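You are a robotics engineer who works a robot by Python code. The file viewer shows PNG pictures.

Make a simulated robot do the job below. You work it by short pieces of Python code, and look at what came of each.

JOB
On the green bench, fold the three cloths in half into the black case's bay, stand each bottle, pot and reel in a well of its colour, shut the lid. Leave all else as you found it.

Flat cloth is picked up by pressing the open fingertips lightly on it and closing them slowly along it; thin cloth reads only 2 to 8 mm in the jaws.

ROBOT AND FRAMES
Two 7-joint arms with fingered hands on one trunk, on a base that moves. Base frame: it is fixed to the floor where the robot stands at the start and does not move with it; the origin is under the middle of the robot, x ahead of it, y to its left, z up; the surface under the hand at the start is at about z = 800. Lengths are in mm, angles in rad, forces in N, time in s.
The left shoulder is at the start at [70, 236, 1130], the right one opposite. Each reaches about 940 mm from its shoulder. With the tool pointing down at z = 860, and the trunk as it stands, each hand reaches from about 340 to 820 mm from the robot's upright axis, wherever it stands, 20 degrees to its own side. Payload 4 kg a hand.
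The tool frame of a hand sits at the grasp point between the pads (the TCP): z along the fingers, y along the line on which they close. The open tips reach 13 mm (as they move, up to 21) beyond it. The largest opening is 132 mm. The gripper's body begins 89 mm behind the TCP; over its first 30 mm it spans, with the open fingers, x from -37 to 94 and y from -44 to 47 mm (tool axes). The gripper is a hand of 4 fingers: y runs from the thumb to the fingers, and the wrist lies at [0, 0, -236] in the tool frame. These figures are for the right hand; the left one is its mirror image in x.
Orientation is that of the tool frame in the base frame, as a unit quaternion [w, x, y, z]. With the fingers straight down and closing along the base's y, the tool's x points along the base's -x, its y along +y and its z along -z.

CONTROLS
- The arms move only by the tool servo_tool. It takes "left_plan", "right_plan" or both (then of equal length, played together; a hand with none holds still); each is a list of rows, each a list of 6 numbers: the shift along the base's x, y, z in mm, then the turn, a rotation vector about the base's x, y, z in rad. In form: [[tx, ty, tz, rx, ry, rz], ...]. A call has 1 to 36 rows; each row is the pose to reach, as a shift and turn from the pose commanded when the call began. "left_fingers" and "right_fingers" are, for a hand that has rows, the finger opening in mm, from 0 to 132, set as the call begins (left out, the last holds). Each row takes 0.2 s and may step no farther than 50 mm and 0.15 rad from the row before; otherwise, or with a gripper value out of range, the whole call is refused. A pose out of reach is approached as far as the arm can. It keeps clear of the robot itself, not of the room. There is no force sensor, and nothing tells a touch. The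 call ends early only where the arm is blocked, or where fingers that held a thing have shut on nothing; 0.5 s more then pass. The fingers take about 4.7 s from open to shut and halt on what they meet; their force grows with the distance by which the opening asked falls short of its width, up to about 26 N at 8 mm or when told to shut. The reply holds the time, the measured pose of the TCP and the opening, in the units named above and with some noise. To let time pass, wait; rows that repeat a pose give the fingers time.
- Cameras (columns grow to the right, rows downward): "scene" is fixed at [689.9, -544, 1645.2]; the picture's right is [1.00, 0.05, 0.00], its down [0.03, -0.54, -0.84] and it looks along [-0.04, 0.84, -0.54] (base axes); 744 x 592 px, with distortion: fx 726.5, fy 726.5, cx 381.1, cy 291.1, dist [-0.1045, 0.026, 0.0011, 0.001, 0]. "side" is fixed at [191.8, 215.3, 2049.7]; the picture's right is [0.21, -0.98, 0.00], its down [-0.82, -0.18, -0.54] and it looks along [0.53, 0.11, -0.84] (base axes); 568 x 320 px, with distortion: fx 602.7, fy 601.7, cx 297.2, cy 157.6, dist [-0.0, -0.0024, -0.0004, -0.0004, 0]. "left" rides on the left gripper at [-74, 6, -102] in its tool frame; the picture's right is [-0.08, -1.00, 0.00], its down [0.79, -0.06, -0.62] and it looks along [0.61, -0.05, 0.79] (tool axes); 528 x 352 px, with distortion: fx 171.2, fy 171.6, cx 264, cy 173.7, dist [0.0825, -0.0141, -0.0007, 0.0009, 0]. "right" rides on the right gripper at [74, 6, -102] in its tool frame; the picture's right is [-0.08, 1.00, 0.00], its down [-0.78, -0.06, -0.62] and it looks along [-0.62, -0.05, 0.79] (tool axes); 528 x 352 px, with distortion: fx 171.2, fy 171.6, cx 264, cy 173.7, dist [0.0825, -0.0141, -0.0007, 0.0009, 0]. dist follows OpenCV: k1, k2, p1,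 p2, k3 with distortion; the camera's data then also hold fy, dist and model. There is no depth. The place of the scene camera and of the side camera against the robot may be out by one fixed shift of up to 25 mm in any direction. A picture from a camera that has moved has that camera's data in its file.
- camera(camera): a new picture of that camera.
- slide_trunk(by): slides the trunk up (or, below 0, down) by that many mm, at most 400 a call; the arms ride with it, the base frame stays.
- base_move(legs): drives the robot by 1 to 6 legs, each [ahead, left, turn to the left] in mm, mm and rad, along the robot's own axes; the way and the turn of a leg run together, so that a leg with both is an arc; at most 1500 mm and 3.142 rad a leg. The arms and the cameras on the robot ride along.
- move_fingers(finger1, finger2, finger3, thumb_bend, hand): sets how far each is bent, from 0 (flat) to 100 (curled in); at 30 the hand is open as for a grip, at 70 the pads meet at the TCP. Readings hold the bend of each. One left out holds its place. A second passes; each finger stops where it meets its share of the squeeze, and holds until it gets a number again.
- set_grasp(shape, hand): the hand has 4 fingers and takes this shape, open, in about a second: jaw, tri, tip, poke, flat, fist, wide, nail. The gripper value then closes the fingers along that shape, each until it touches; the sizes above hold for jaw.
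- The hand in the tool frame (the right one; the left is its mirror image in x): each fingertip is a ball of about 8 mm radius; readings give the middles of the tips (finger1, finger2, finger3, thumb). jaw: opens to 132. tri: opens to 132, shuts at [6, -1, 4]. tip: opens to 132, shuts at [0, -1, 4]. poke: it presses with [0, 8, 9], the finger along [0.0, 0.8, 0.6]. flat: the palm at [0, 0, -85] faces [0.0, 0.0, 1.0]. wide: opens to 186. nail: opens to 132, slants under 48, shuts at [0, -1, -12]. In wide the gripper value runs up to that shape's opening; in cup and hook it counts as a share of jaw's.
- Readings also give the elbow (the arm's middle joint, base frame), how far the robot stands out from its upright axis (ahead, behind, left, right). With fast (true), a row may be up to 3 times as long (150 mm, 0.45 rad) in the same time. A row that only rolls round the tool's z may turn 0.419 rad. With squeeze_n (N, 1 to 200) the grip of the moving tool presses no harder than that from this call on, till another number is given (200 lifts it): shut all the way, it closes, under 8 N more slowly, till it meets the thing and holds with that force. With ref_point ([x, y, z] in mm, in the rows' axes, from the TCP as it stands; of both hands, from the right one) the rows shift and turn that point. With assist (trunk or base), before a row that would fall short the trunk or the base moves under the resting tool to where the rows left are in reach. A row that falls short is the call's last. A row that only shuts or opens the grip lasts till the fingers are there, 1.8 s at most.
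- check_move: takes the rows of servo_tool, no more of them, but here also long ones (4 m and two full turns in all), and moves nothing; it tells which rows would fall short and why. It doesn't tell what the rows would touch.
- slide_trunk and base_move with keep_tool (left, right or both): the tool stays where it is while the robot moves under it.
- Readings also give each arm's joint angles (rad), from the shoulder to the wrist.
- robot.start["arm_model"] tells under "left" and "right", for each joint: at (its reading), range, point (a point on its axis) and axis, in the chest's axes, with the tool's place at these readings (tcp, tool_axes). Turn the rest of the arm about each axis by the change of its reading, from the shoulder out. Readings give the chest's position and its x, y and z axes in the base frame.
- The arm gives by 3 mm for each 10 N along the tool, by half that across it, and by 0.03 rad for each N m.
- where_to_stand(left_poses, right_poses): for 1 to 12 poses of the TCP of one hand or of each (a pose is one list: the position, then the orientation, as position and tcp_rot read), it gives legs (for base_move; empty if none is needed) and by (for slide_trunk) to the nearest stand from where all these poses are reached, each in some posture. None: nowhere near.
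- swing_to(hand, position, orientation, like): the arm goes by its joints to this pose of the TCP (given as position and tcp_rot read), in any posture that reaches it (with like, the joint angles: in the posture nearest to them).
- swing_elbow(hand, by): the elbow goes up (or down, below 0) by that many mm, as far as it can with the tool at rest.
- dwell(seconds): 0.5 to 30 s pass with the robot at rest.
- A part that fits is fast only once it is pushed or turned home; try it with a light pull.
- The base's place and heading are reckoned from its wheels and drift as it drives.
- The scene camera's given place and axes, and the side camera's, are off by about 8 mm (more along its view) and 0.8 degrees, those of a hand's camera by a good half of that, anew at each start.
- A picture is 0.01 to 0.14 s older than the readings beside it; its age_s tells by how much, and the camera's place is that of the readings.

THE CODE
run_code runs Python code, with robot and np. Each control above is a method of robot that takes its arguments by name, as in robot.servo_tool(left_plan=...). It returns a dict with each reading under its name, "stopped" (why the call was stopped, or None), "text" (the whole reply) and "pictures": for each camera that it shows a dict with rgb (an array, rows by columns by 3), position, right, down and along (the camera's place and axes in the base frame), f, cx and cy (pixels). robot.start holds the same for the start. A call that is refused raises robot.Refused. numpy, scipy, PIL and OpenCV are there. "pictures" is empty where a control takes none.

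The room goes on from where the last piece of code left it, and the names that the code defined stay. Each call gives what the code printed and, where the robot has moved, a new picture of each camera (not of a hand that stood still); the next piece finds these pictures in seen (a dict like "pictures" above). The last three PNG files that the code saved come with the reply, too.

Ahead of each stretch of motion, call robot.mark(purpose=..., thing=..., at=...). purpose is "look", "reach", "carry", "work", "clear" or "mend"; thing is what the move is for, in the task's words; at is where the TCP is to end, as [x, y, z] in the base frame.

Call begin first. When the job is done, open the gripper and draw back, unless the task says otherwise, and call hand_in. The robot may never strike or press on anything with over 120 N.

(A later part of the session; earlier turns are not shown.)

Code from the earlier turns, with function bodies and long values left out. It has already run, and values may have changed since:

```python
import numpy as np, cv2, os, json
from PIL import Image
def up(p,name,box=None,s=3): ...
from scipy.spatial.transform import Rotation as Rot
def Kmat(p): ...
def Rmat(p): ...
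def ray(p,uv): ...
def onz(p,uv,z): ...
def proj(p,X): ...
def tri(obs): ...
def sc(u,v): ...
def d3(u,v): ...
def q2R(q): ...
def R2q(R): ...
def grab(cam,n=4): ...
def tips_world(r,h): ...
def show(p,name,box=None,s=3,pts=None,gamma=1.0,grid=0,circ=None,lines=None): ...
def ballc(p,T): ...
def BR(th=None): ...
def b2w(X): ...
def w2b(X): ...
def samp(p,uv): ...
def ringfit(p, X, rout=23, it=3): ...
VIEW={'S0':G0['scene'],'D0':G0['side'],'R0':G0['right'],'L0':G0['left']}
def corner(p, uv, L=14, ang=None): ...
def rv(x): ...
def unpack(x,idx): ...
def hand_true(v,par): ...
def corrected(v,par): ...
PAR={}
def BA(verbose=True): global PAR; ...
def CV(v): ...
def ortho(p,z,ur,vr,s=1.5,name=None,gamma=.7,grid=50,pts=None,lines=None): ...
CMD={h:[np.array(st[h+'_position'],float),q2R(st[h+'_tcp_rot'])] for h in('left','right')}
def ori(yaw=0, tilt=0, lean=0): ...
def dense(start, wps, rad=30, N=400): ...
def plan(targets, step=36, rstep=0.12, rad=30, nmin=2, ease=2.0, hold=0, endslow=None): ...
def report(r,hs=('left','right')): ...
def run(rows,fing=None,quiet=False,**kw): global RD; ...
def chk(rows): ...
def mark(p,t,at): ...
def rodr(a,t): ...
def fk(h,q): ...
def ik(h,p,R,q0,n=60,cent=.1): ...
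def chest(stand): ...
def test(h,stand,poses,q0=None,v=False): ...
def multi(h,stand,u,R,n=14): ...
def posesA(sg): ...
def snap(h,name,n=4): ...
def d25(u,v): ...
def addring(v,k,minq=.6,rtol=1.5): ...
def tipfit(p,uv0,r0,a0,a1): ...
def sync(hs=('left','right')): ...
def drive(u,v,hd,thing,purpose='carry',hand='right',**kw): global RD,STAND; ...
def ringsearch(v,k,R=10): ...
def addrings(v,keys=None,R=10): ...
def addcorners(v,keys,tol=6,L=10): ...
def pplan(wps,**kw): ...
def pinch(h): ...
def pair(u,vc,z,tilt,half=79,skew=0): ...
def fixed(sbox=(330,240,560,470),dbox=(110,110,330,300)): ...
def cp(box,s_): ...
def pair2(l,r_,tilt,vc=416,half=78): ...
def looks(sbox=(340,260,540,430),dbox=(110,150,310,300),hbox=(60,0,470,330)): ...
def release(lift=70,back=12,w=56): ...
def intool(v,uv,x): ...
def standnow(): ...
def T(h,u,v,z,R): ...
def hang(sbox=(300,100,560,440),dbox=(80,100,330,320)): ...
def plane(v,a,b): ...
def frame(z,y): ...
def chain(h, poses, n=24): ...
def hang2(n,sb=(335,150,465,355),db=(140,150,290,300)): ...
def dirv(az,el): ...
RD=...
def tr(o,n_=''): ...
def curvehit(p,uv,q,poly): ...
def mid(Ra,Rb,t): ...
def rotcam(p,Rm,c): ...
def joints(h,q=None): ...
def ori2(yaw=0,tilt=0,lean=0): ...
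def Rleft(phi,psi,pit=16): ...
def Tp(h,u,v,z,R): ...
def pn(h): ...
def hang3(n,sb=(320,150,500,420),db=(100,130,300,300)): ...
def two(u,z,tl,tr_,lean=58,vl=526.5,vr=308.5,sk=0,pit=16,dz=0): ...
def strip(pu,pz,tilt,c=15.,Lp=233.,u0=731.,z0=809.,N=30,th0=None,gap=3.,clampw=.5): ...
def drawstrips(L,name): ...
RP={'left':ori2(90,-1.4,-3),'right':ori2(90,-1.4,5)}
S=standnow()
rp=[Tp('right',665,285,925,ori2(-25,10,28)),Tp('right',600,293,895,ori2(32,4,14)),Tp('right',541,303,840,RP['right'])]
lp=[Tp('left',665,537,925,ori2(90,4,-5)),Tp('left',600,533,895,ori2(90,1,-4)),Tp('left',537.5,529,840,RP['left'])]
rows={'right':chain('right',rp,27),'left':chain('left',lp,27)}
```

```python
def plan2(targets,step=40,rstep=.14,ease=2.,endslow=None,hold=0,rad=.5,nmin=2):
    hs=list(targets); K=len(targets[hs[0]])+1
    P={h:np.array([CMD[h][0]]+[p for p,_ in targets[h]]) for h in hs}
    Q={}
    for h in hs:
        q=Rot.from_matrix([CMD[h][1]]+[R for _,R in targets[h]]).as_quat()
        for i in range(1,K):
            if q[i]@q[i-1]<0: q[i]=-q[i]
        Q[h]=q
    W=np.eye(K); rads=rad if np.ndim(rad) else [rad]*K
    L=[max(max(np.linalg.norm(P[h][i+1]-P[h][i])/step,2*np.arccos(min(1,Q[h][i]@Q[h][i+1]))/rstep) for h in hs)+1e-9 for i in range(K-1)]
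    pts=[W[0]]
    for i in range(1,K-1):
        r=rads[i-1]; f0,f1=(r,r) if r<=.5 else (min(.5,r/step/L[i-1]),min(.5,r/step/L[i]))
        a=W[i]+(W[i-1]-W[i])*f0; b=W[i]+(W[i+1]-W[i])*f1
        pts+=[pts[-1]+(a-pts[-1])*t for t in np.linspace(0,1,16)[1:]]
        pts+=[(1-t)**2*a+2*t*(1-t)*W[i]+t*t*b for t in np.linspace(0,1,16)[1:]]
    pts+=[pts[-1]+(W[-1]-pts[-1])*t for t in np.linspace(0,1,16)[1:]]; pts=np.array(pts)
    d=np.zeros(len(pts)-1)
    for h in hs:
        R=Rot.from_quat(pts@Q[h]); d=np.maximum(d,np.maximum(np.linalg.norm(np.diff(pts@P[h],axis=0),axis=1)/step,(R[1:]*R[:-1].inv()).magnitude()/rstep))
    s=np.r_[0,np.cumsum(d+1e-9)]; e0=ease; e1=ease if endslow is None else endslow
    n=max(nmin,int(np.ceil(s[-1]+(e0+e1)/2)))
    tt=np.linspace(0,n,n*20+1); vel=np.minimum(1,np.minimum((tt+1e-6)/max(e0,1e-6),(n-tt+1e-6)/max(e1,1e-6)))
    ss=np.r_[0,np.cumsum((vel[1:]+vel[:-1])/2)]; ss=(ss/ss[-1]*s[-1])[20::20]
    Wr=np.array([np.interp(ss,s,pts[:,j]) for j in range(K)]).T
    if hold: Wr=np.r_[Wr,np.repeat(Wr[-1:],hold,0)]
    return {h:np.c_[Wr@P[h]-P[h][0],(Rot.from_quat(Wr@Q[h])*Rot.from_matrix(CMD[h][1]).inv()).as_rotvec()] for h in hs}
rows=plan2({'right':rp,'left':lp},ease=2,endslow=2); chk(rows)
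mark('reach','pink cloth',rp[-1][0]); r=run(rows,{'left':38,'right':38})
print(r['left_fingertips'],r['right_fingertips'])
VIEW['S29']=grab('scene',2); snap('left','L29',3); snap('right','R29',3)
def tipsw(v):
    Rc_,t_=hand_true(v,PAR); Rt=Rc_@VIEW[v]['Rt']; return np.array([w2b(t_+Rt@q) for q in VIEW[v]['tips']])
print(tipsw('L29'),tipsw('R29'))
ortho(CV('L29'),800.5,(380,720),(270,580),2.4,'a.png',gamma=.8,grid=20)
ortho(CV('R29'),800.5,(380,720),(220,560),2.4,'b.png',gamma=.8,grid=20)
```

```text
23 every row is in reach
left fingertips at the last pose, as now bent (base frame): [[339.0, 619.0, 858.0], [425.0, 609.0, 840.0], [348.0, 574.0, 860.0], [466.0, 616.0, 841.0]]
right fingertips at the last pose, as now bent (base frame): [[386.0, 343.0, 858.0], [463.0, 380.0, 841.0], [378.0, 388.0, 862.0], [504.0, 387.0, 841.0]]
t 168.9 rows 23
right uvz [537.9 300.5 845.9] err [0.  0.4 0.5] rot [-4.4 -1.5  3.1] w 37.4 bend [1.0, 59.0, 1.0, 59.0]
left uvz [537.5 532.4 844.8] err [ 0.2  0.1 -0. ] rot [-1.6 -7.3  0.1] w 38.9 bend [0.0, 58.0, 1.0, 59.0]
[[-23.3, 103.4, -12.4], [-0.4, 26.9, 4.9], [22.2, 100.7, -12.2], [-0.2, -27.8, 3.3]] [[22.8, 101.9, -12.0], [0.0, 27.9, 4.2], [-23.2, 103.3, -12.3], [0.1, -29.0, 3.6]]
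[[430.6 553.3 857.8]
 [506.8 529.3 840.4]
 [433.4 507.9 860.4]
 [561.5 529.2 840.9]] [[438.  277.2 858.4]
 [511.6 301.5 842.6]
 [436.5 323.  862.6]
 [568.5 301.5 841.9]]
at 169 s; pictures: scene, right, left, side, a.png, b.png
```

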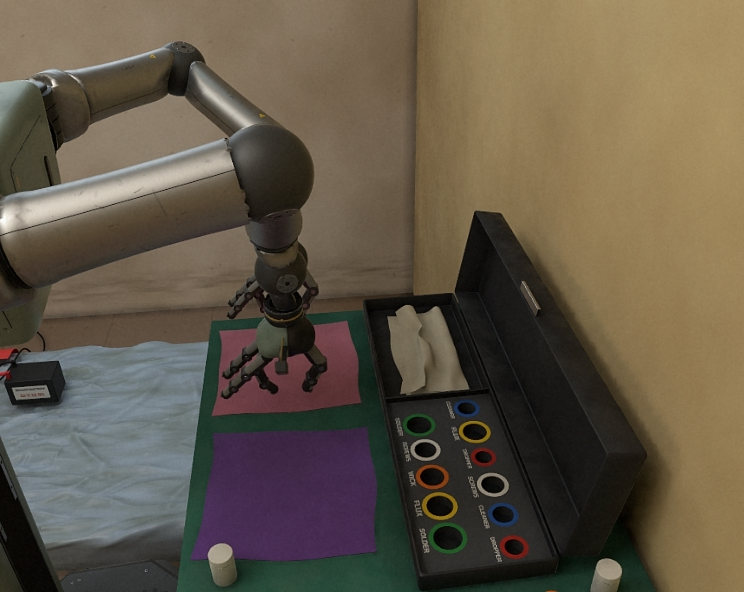

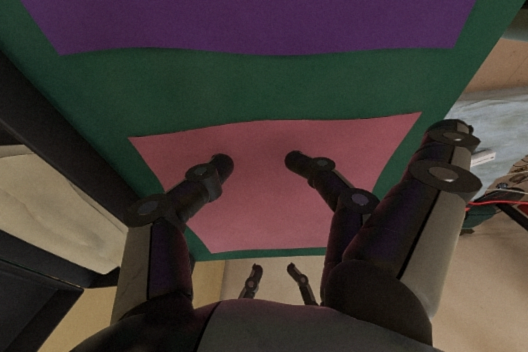

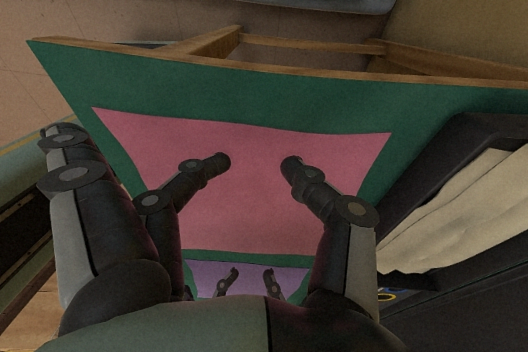

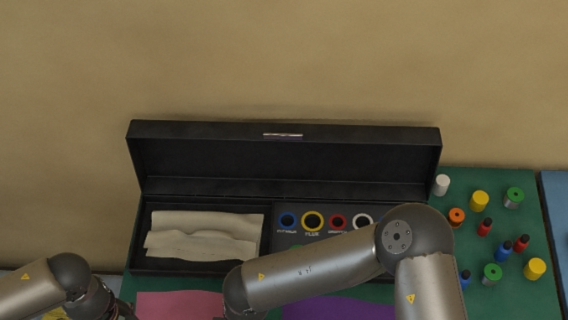

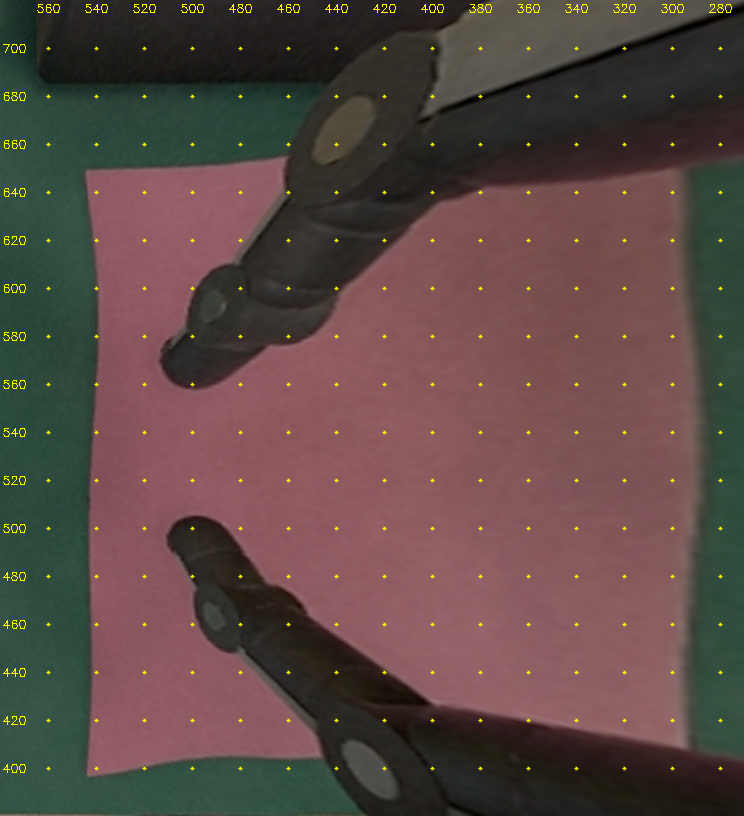

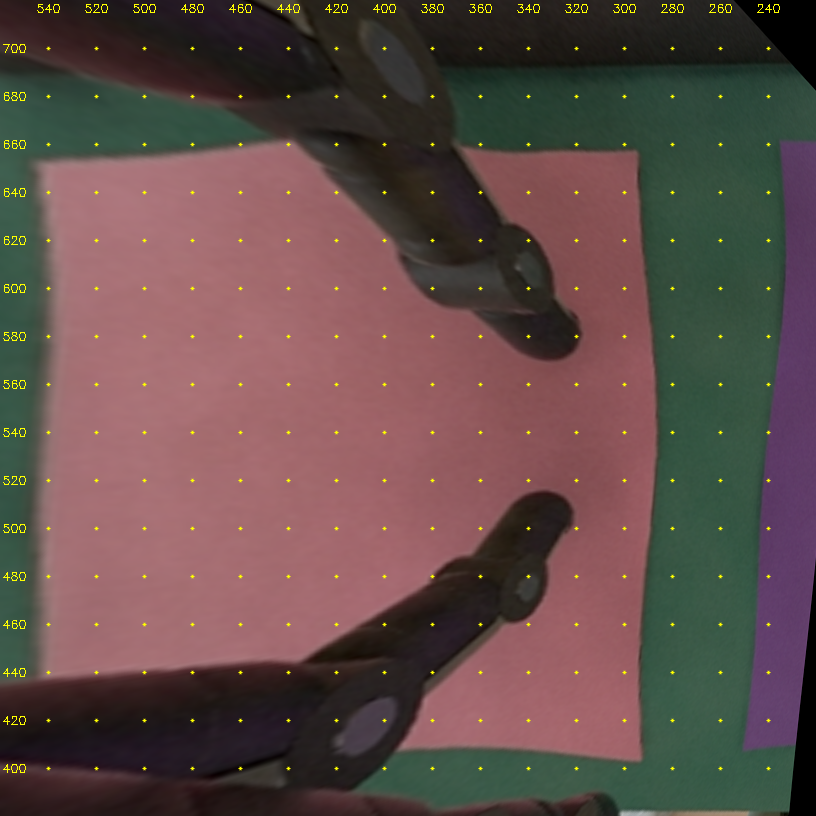

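```python
def down(h,du,dv,z): p=CMD[h][0]+b2w([du,dv,0]); p[2]=z; return (p,CMD[h][1])
tg={'left':[down('left',1.8,0,812.8)],'right':[down('right',2,-1.5,812.6)]}
rows=plan2(tg,step=12,ease=1,endslow=3)
mark('reach','pink cloth',tg['right'][0][0]); r=run(rows)
print(r['left_fingertips'],r['right_fingertips'])
z=np.zeros((8,6)); mark('work','pink cloth',tg['right'][0][0]); r=run({'left':z,'right':z},{'left':0,'right':0},squeeze_n=12)
print(r['left_fingertips'],r['right_fingertips'])
def hands(n,box=(150,90,370,260),s=3.8,g=.7):
    snap('left','L%d'%n,1); snap('right','R%d'%n,1)
    Image.fromarray(np.concatenate([show(VIEW['L%d'%n],None,box,s,gamma=g,grid=20),show(VIEW['R%d'%n],None,box,s,gamma=g,grid=20)],1)).save('b.png')
hands(30); VIEW['S30']=grab('scene',1); show(VIEW['S30'],'a.png',(200,300,380,430),6,gamma=.7)
```

```text
t 170.2 rows 5
left uvz [539.5 532.8 815.1] err [0.4 0.5 2.3] rot [-1.6 -7.3  0.1] w 39.1 bend [0.0, 58.0, 1.0, 58.0]
right uvz [540.3 299.5 815.1] err [0.4 0.9 2.5] rot [-3.4 -5.7  0.1] w 37.9 bend [1.0, 59.0, 1.0, 59.0]
[[-23.3, 103.4, -12.4], [-0.4, 26.9, 4.9], [22.2, 100.7, -12.2], [-0.2, -27.8, 3.3]] [[22.8, 101.9, -12.0], [0.0, 27.9, 4.2], [-23.2, 103.3, -12.3], [0.0, -27.8, 3.7]]
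t 173.2 rows 8
STOPPED: stopped in row 1 (right hand): the held thing left the tool; the commanded pose is now the measured one
left uvz [540.4 532.4 814.8] err [ 1.3 -0.   2. ] rot [-3.1 -8.6  0.2] w 8.2 bend [15.0, 76.0, 13.0, 63.0]
right uvz [541.  299.5 815.5] err [1.1 0.8 2.9] rot [-4.9 -7.   0.1] w 0.0 bend [1.0, 73.0, 1.0, 67.0]
[[-23.7, 89.6, -1.5], [0.0, -5.9, -0.2], [23.8, 91.3, -3.3], [-0.3, -18.3, 2.0]] [[21.8, 102.9, -11.7], [0.2, -0.4, 5.3], [-23.2, 103.3, -12.3], [0.4, -16.0, 4.0]]
at 174 s; pictures: scene, right, left, side, b.png, a.png
```

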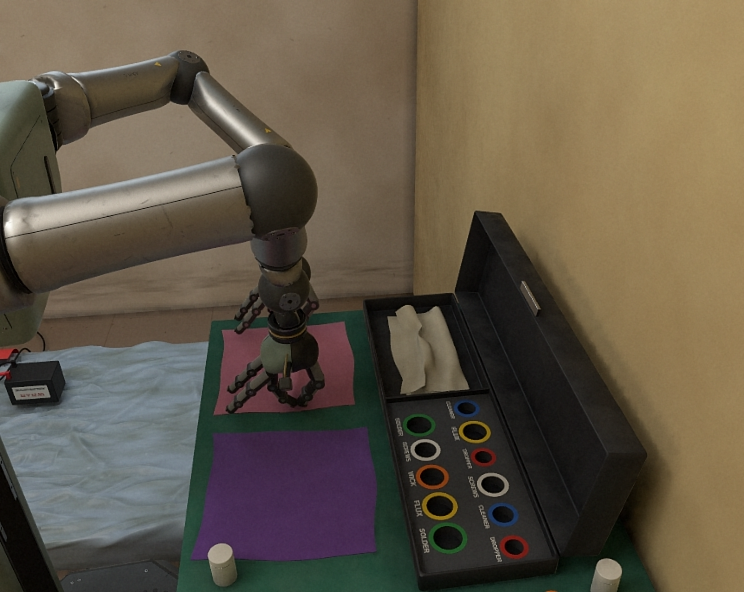

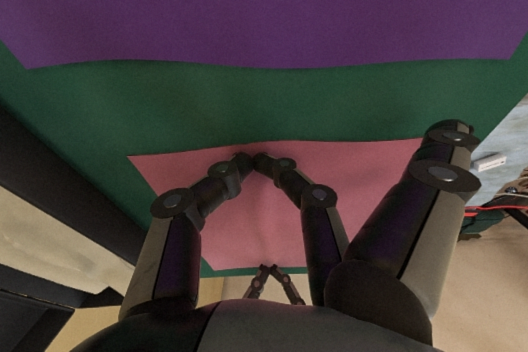

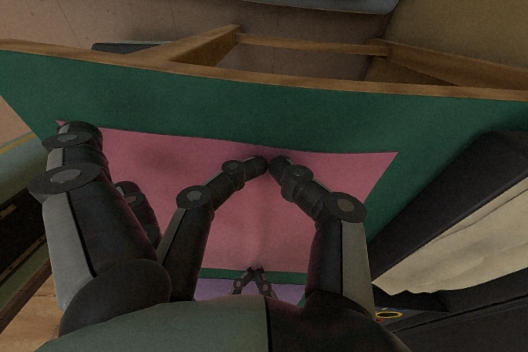

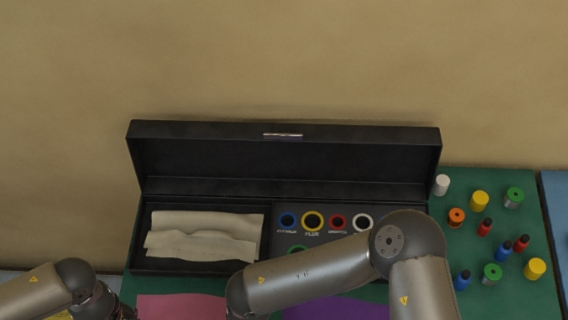

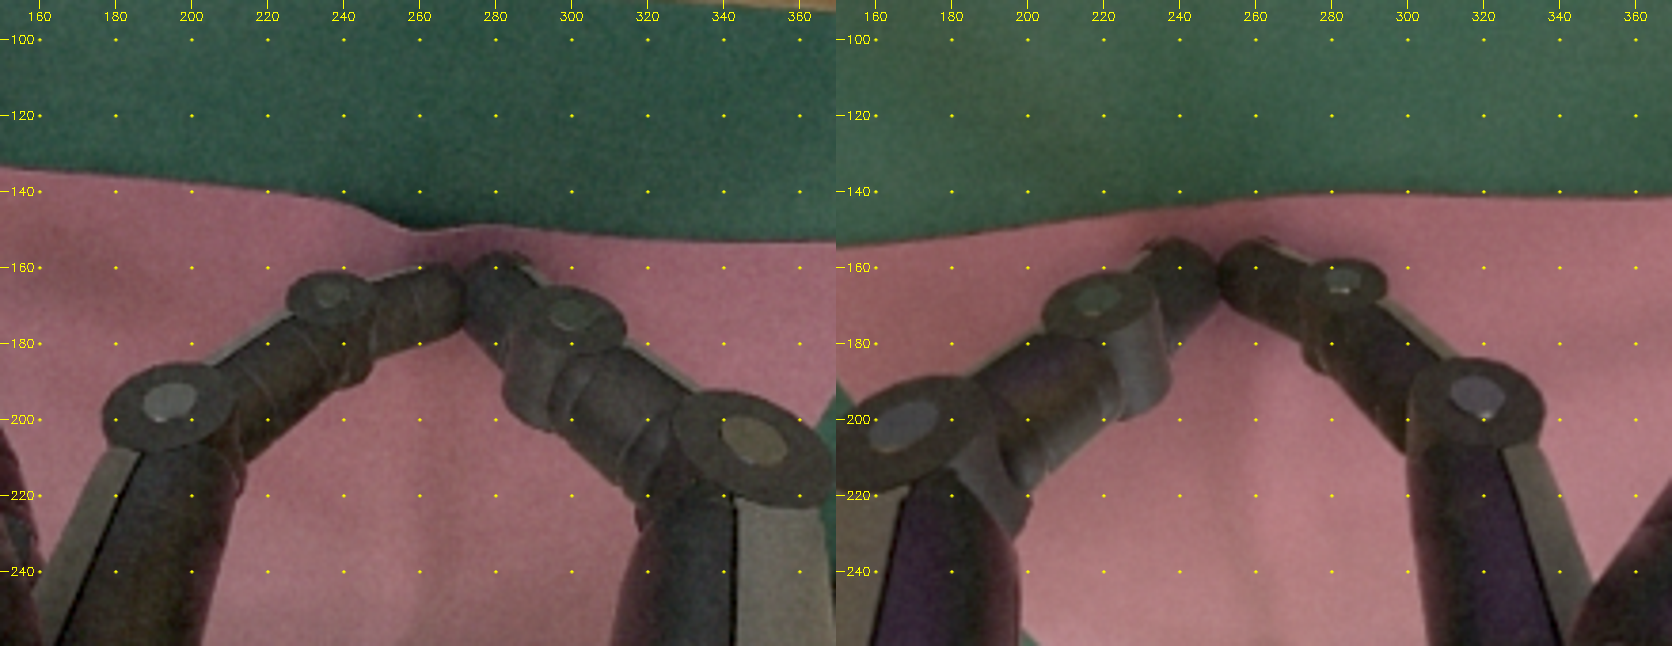

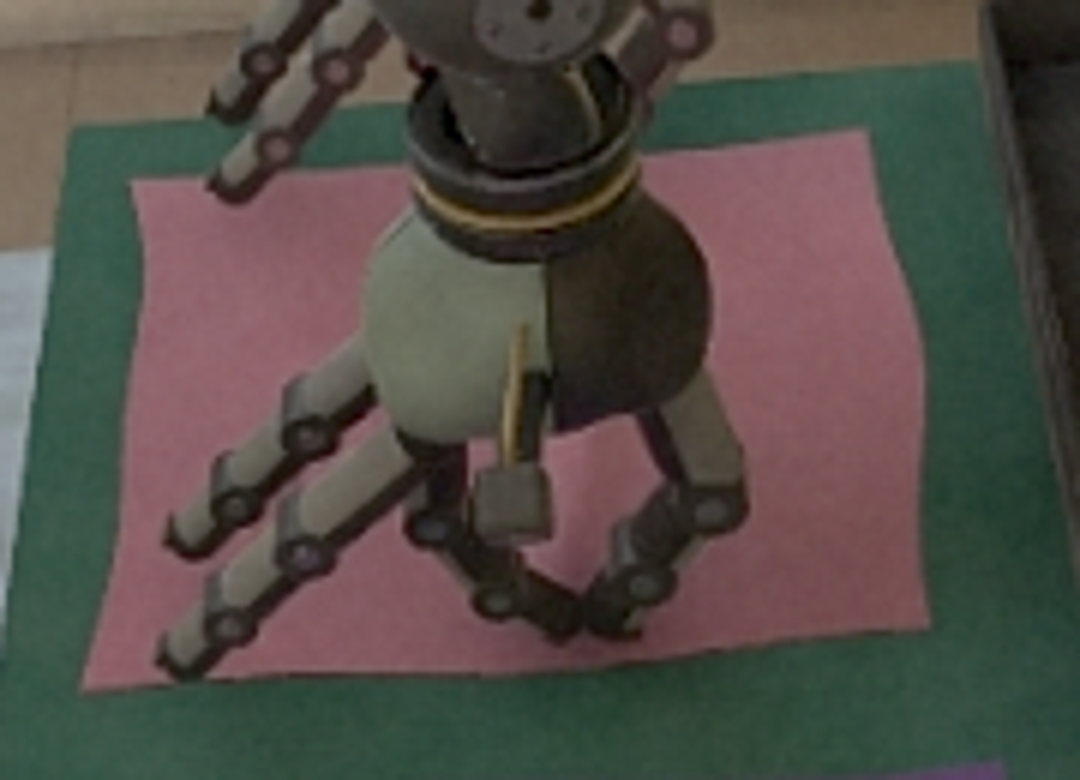

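```python
sync(); print(RD['text'][:600])
snap('left','L30',6); snap('right','R30',6)
ortho(CV('L30'),800.5,(380,700),(270,580),2.4,'a.png',gamma=.8,grid=20)
ortho(CV('R30'),800.5,(380,700),(260,560),2.4,'b.png',gamma=.8,grid=20)
def enh(p,box,s,lo,hi):
    g=p['f32'][box[1]:box[3],box[0]:box[2],0]; g=cv2.resize(g,None,fx=s,fy=s,interpolation=cv2.INTER_CUBIC); return np.clip((g-lo)/(hi-lo)*255,0,255).astype(np.uint8)
Image.fromarray(np.concatenate([enh(VIEW['L30'],(190,130,340,285),5,60,140),enh(VIEW['R30'],(190,130,340,285),5,70,160)],1)).save('c.png')
print(tipsw('L30'),tipsw('R30')); print(list(VIEW))
```

```text
time: 173.2
left_position: [447.3, 612.7, 814.8]
left_tcp_rot: [0.024, 0.762, -0.647, 0.016]
left_gripper_width: 8.2
left_shape: tip
left_bend: [15.0, 76.0, 13.0, 63.0]
left_fingertips: [[-23.7, 89.6, -1.5], [0.0, -5.9, -0.2], [23.8, 91.3, -3.3], [-0.3, -18.3, 2.0]]
left_joint angles: [1.534, 0.883, -1.995, 1.876, -1.11, -0.108, -0.712]
left_elbow: [247.9, 789.0, 1249.9]
right_position: [485.5, 383.0, 815.5]
right_tcp_rot: [-0.02, 0.761, -0.647, -0.037]
right_gripper_width: 0.0
right_shape: tip
right_bend: [1.0, 73.0, 1.0, 67.0]
right_fingertips: [[21.8, 102.9, -11.7], [0.2, -0.4, 5.3], [-23.2
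[[447.7 552.7 816.9]
 [543.2 529.  815.4]
 [446.1 505.4 821.8]
 [555.6 529.2 813. ]] [[441.6 277.2 827.8]
 [544.7 300.2 811.3]
 [441.2 322.  832.2]
 [560.3 299.9 812.4]]
['S0', 'D0', 'R0', 'L0', 'L1', 'R1', 'D1', 'L2', 'R2', 'L3', 'R3', 'L4', 'R4', 'L5', 'R5', 'S5', 'D5', 'L6', 'R6', 'S6', 'D6', 'L7', 'R7', 'S7', 'D7', 'L8', 'R8', 'S8', 'D8', 'L9', 'R9', 'S9', 'D9', 'R10', 'S10', 'S11', 'D11', 'L11', 'R11', 'S12', 'D12', 'L12', 'R12', 'S13', 'D13', 'L13', 'R13', 'S14', 'D14', 'L14', 'R14', 'S15', 'D15', 'L15', 'R15', 'S16', 'D16', 'L16', 'R16', 'S17', 'D17', 'L17', 'R17', 'S18', 'D18', 'L18', 'R18', 'S19', 'D19', 'L19', 'R19', 'S20', 'D20', 'L20', 'R20', 'S21', 'D21', 'L21', 'R21', 'S22', 'D22', 'L22', 'R22', 'S23', 'D23', 'L23', 'R23', 'S24', 'D24', 'L24', 'R24', 'S25', 'D25', 'L25', 'R25', 'S26', 'D26', 'L26', 'R26', 'S27', 'D27', 'L27', 'R27', 'S28', 'D28', 'L28', 'R28', 'S29', 'L29', 'R29', 'L30', 'R30', 'S30']
at 174 s; pictures: a.png, b.png, c.png
```

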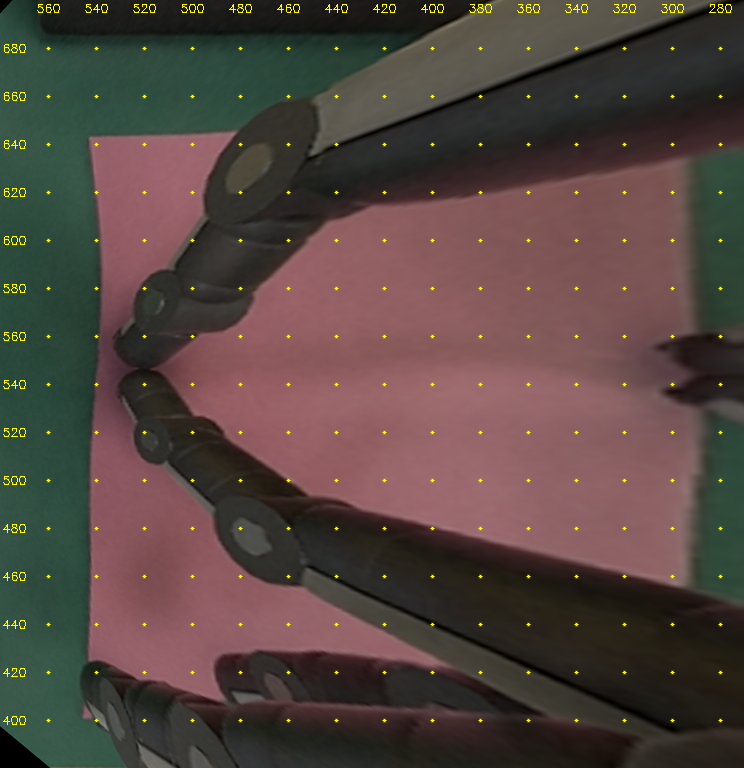

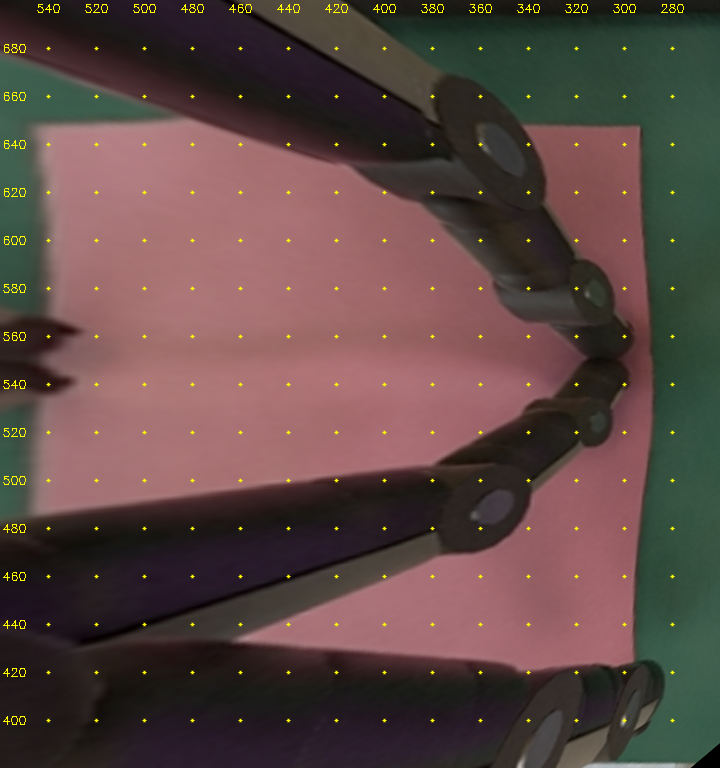

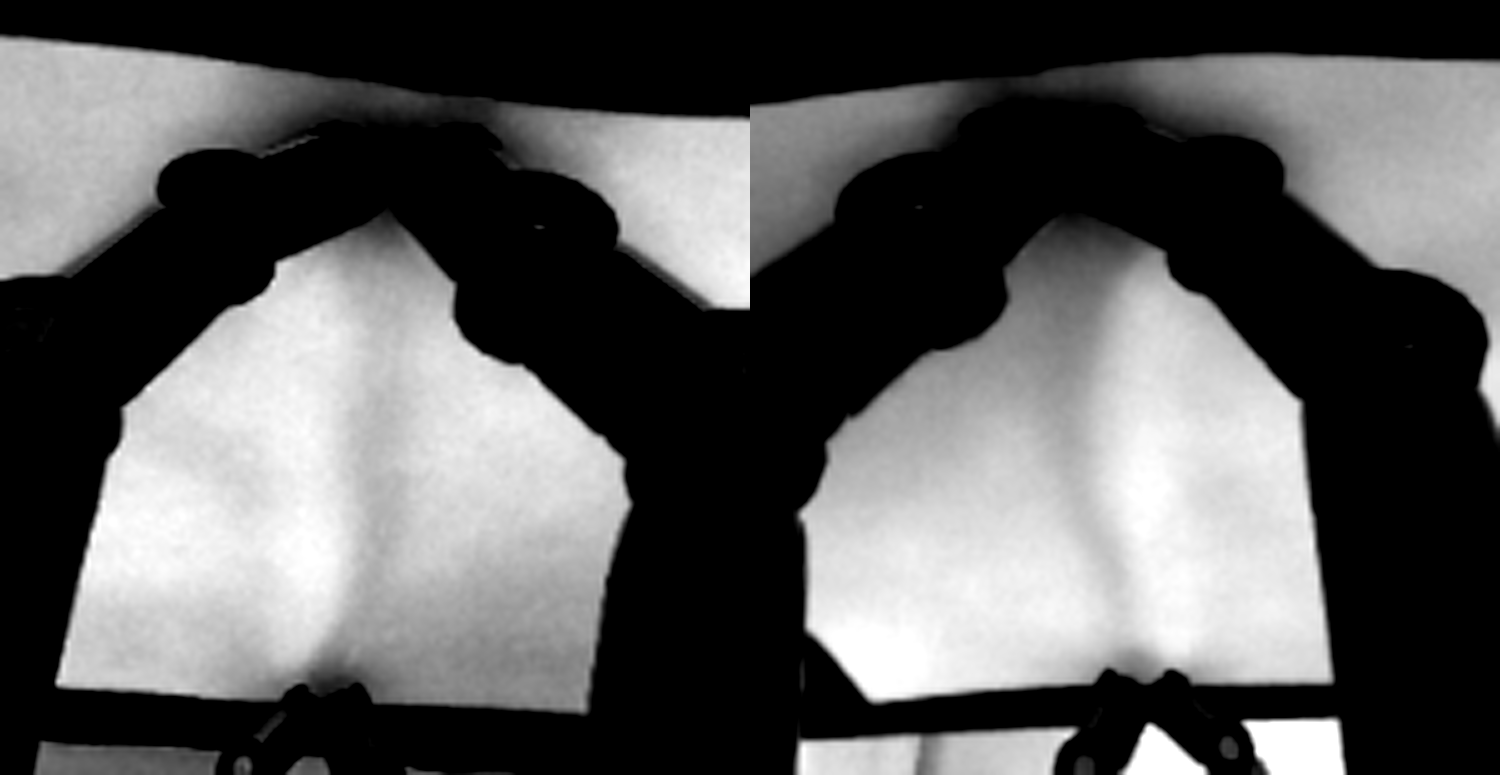

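```python
for k,nm in zip(((5,6),(7,8),(9,)),('a.png','b.png','c.png')):
    ims=[]
    for n in k:
        ims.append(np.concatenate([show(VIEW['L%d'%n],None,(110,60,420,290),2.6,gamma=.7),show(VIEW['R%d'%n],None,(110,60,420,290),2.6,gamma=.7)],1))
        for h in 'LR': print(n,h,w2b(VIEW[h+str(n)]['tcp']),VIEW[h+str(n)]['tips'].tolist())
    Image.fromarray(np.concatenate(ims,0)).save(nm)
for n in('L4','R4','R10'): print(n,w2b(VIEW[n]['tcp']),VIEW[n]['tips'].tolist())
```

```text
5 L [863.2 496.2 973.7] [[-22.5, 13.7, 1.3], [0.0, 22.9, 6.9], [22.6, 13.7, 2.8], [-0.3, 8.7, -2.1]]
5 R [854.5 335.2 972.2] [[22.7, 2.9, -0.2], [-0.2, 18.1, 5.5], [-23.2, 10.9, 1.7], [0.0, 0.0, -0.4]]
6 L [764.3 496.6 835.7] [[-22.5, 13.7, 1.3], [0.0, 22.9, 6.9], [22.6, 13.7, 2.8], [0.2, 10.4, -1.9]]
6 R [766.  336.2 833. ] [[22.7, 2.9, -0.2], [-0.2, 18.1, 5.5], [-23.8, 12.3, 1.9], [0.0, 0.0, -0.4]]
7 L [743.9 495.9 903.8] [[-23.7, 37.5, 5.8], [0.8, 36.6, 6.8], [23.7, 36.2, 5.7], [-0.1, -37.6, 3.5]]
7 R [742.9 335.6 900.4] [[23.5, 36.8, 6.6], [0.2, 36.1, 5.6], [-24.0, 36.1, 4.6], [-0.1, -37.9, 4.1]]
8 L [791.4 476.2 874.3] [[-23.1, 24.7, 4.2], [-0.8, 25.6, 4.8], [23.2, 25.1, 5.2], [-0.2, -27.4, 3.5]]
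8 R [779.8 329.6 881.9] [[23.2, 25.3, 4.2], [-0.4, 26.1, 5.6], [-23.2, 24.5, 5.0], [0.0, -27.2, 3.2]]
9 L [ 735.2  423.9 1160.2] [[-22.6, -9.8, -2.1], [-0.3, 14.0, 8.8], [23.1, -10.7, -1.1], [0.2, 0.6, 0.9]]
9 R [689.3 165.9 945. ] [[23.2, 25.3, 4.2], [-0.4, 26.1, 5.6], [-23.2, 24.5, 5.0], [0.0, -27.2, 3.2]]
L4 [ 648.9  263.8 1013.2] [[-22.5, 13.7, 1.3], [0.5, 23.8, 7.3], [23.6, 14.5, 2.9], [-0.1, 9.6, -1.5]]
R4 [ 689.1  107.3 1013.1] [[22.7, 2.9, -0.2], [-0.6, 17.9, 6.2], [-22.9, 11.6, 1.1], [0.0, 0.0, -0.4]]
R10 [676.9 337.  949.8] [[22.5, 101.5, -10.7], [-0.5, 26.0, 4.2], [-22.6, 101.8, -11.9], [0.5, -27.8, 3.5]]
at 174 s; pictures: a.png, b.png, c.png
```

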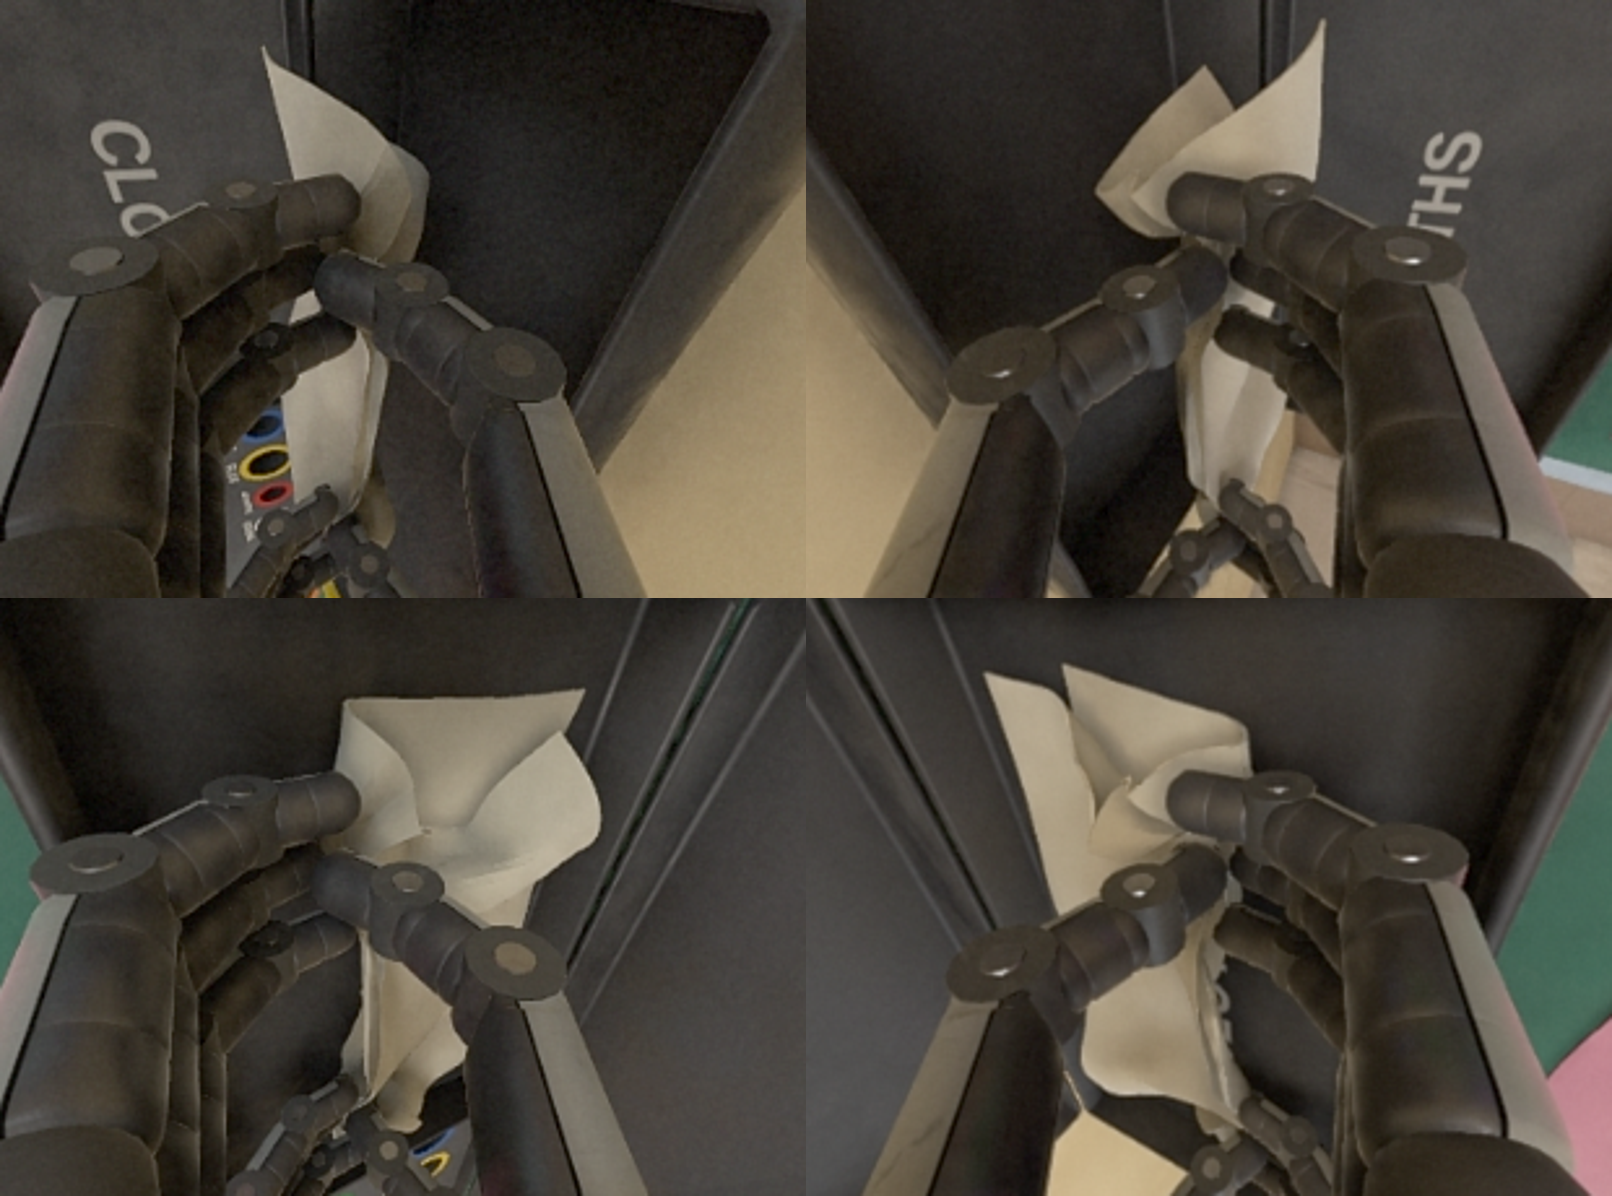

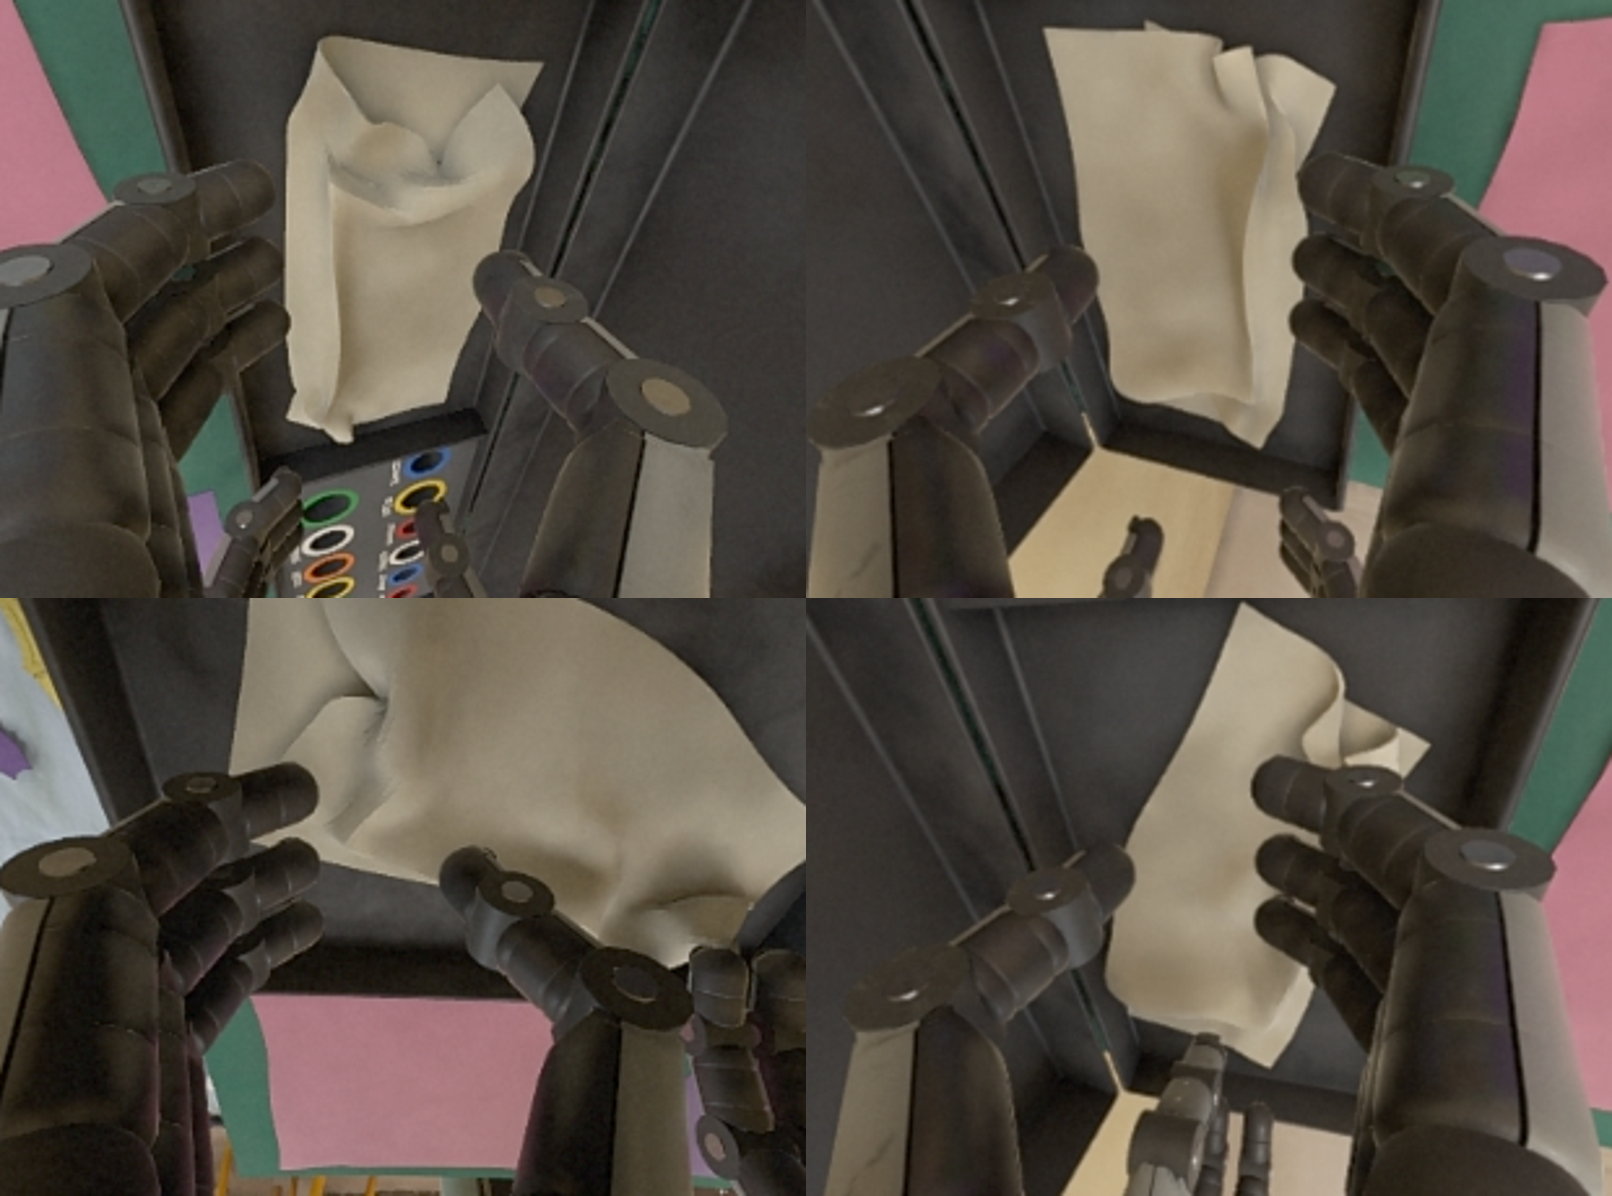

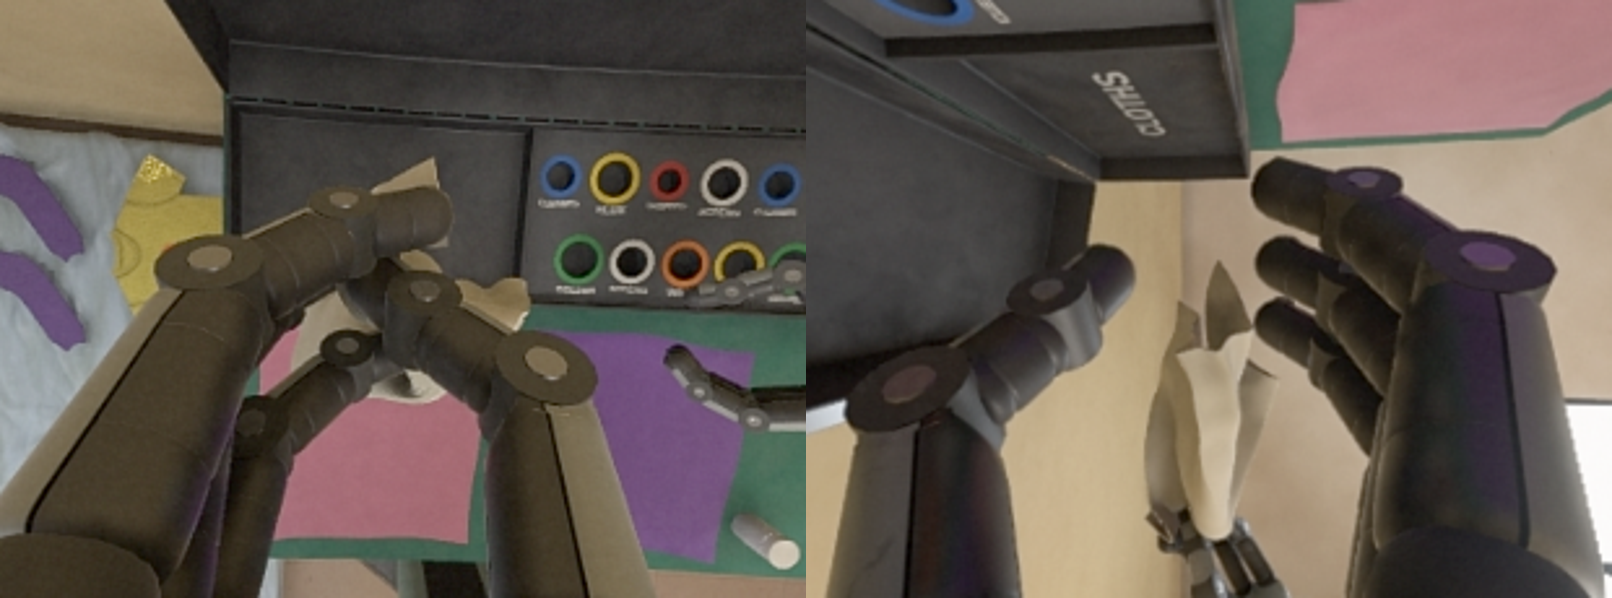

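```python
RP={'left':ori2(90,-0.2,-3),'right':ori2(90,-0.2,5)}
tg={h:[(np.r_[(CMD[h][0]+b2w([-11,dv,0]))[:2],823.],RP[h])] for h,dv in(('left',-3),('right',3))}
rows={}
for h in tg:
    d=tg[h][0][0]-CMD[h][0]; e=Rot.from_matrix(tg[h][0][1]@CMD[h][1].T).as_rotvec()
    rows[h]=np.array([np.r_[d[:2]*a,d[2]*b,e*a] for a,b in((0,.6),(.05,1),(.2,1),(.4,1),(.6,1),(.8,1),(.95,1),(1,1),(1,1))])
mark('mend','pink cloth',tg['right'][0][0]); r=run(rows,{'left':56,'right':56})
print(r['left_fingertips'],r['right_fingertips'])
snap('left','L31',5); snap('right','R31',5); VIEW['S31']=grab('scene',2)
print(tipsw('L31'),tipsw('R31'))
ortho(CV('L31'),800.5,(380,700),(270,580),2.4,'a.png',gamma=.8,grid=20)
ortho(CV('R31'),800.5,(380,700),(260,560),2.4,'b.png',gamma=.8,grid=20)
ortho(CV('S31'),800.5,(380,700),(260,580),2.4,'c.png',gamma=.8,grid=20)
```

```text
t 176.8 rows 9
left uvz [529.5 529.8 823.3] err [0.  0.4 0.3] rot [-3.  -3.2  0.6] w 54.7 bend [2.0, 53.0, 1.0, 53.0]
right uvz [529.2 302.  821.1] err [-0.9 -0.6 -1.9] rot [ 1.3  3.5 -0.4] w 54.7 bend [1.0, 53.0, 1.0, 53.0]
[[-23.1, 102.5, -11.8], [-0.4, 35.4, 4.6], [23.2, 101.5, -11.6], [0.5, -36.8, 4.2]] [[21.8, 102.9, -11.7], [-0.2, 35.3, 4.8], [-23.2, 103.3, -12.3], [-0.1, -36.9, 3.0]]
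[[423.6 550.4 834.1]
 [490.7 526.8 819. ]
 [424.6 504.2 836.8]
 [562.9 525.9 819.3]] [[427.8 279.3 831.5]
 [495.3 302.9 816.6]
 [427.4 324.1 836.2]
 [567.5 302.7 817.9]]
at 177 s; pictures: scene, right, left, side, a.png, b.png, c.png
```

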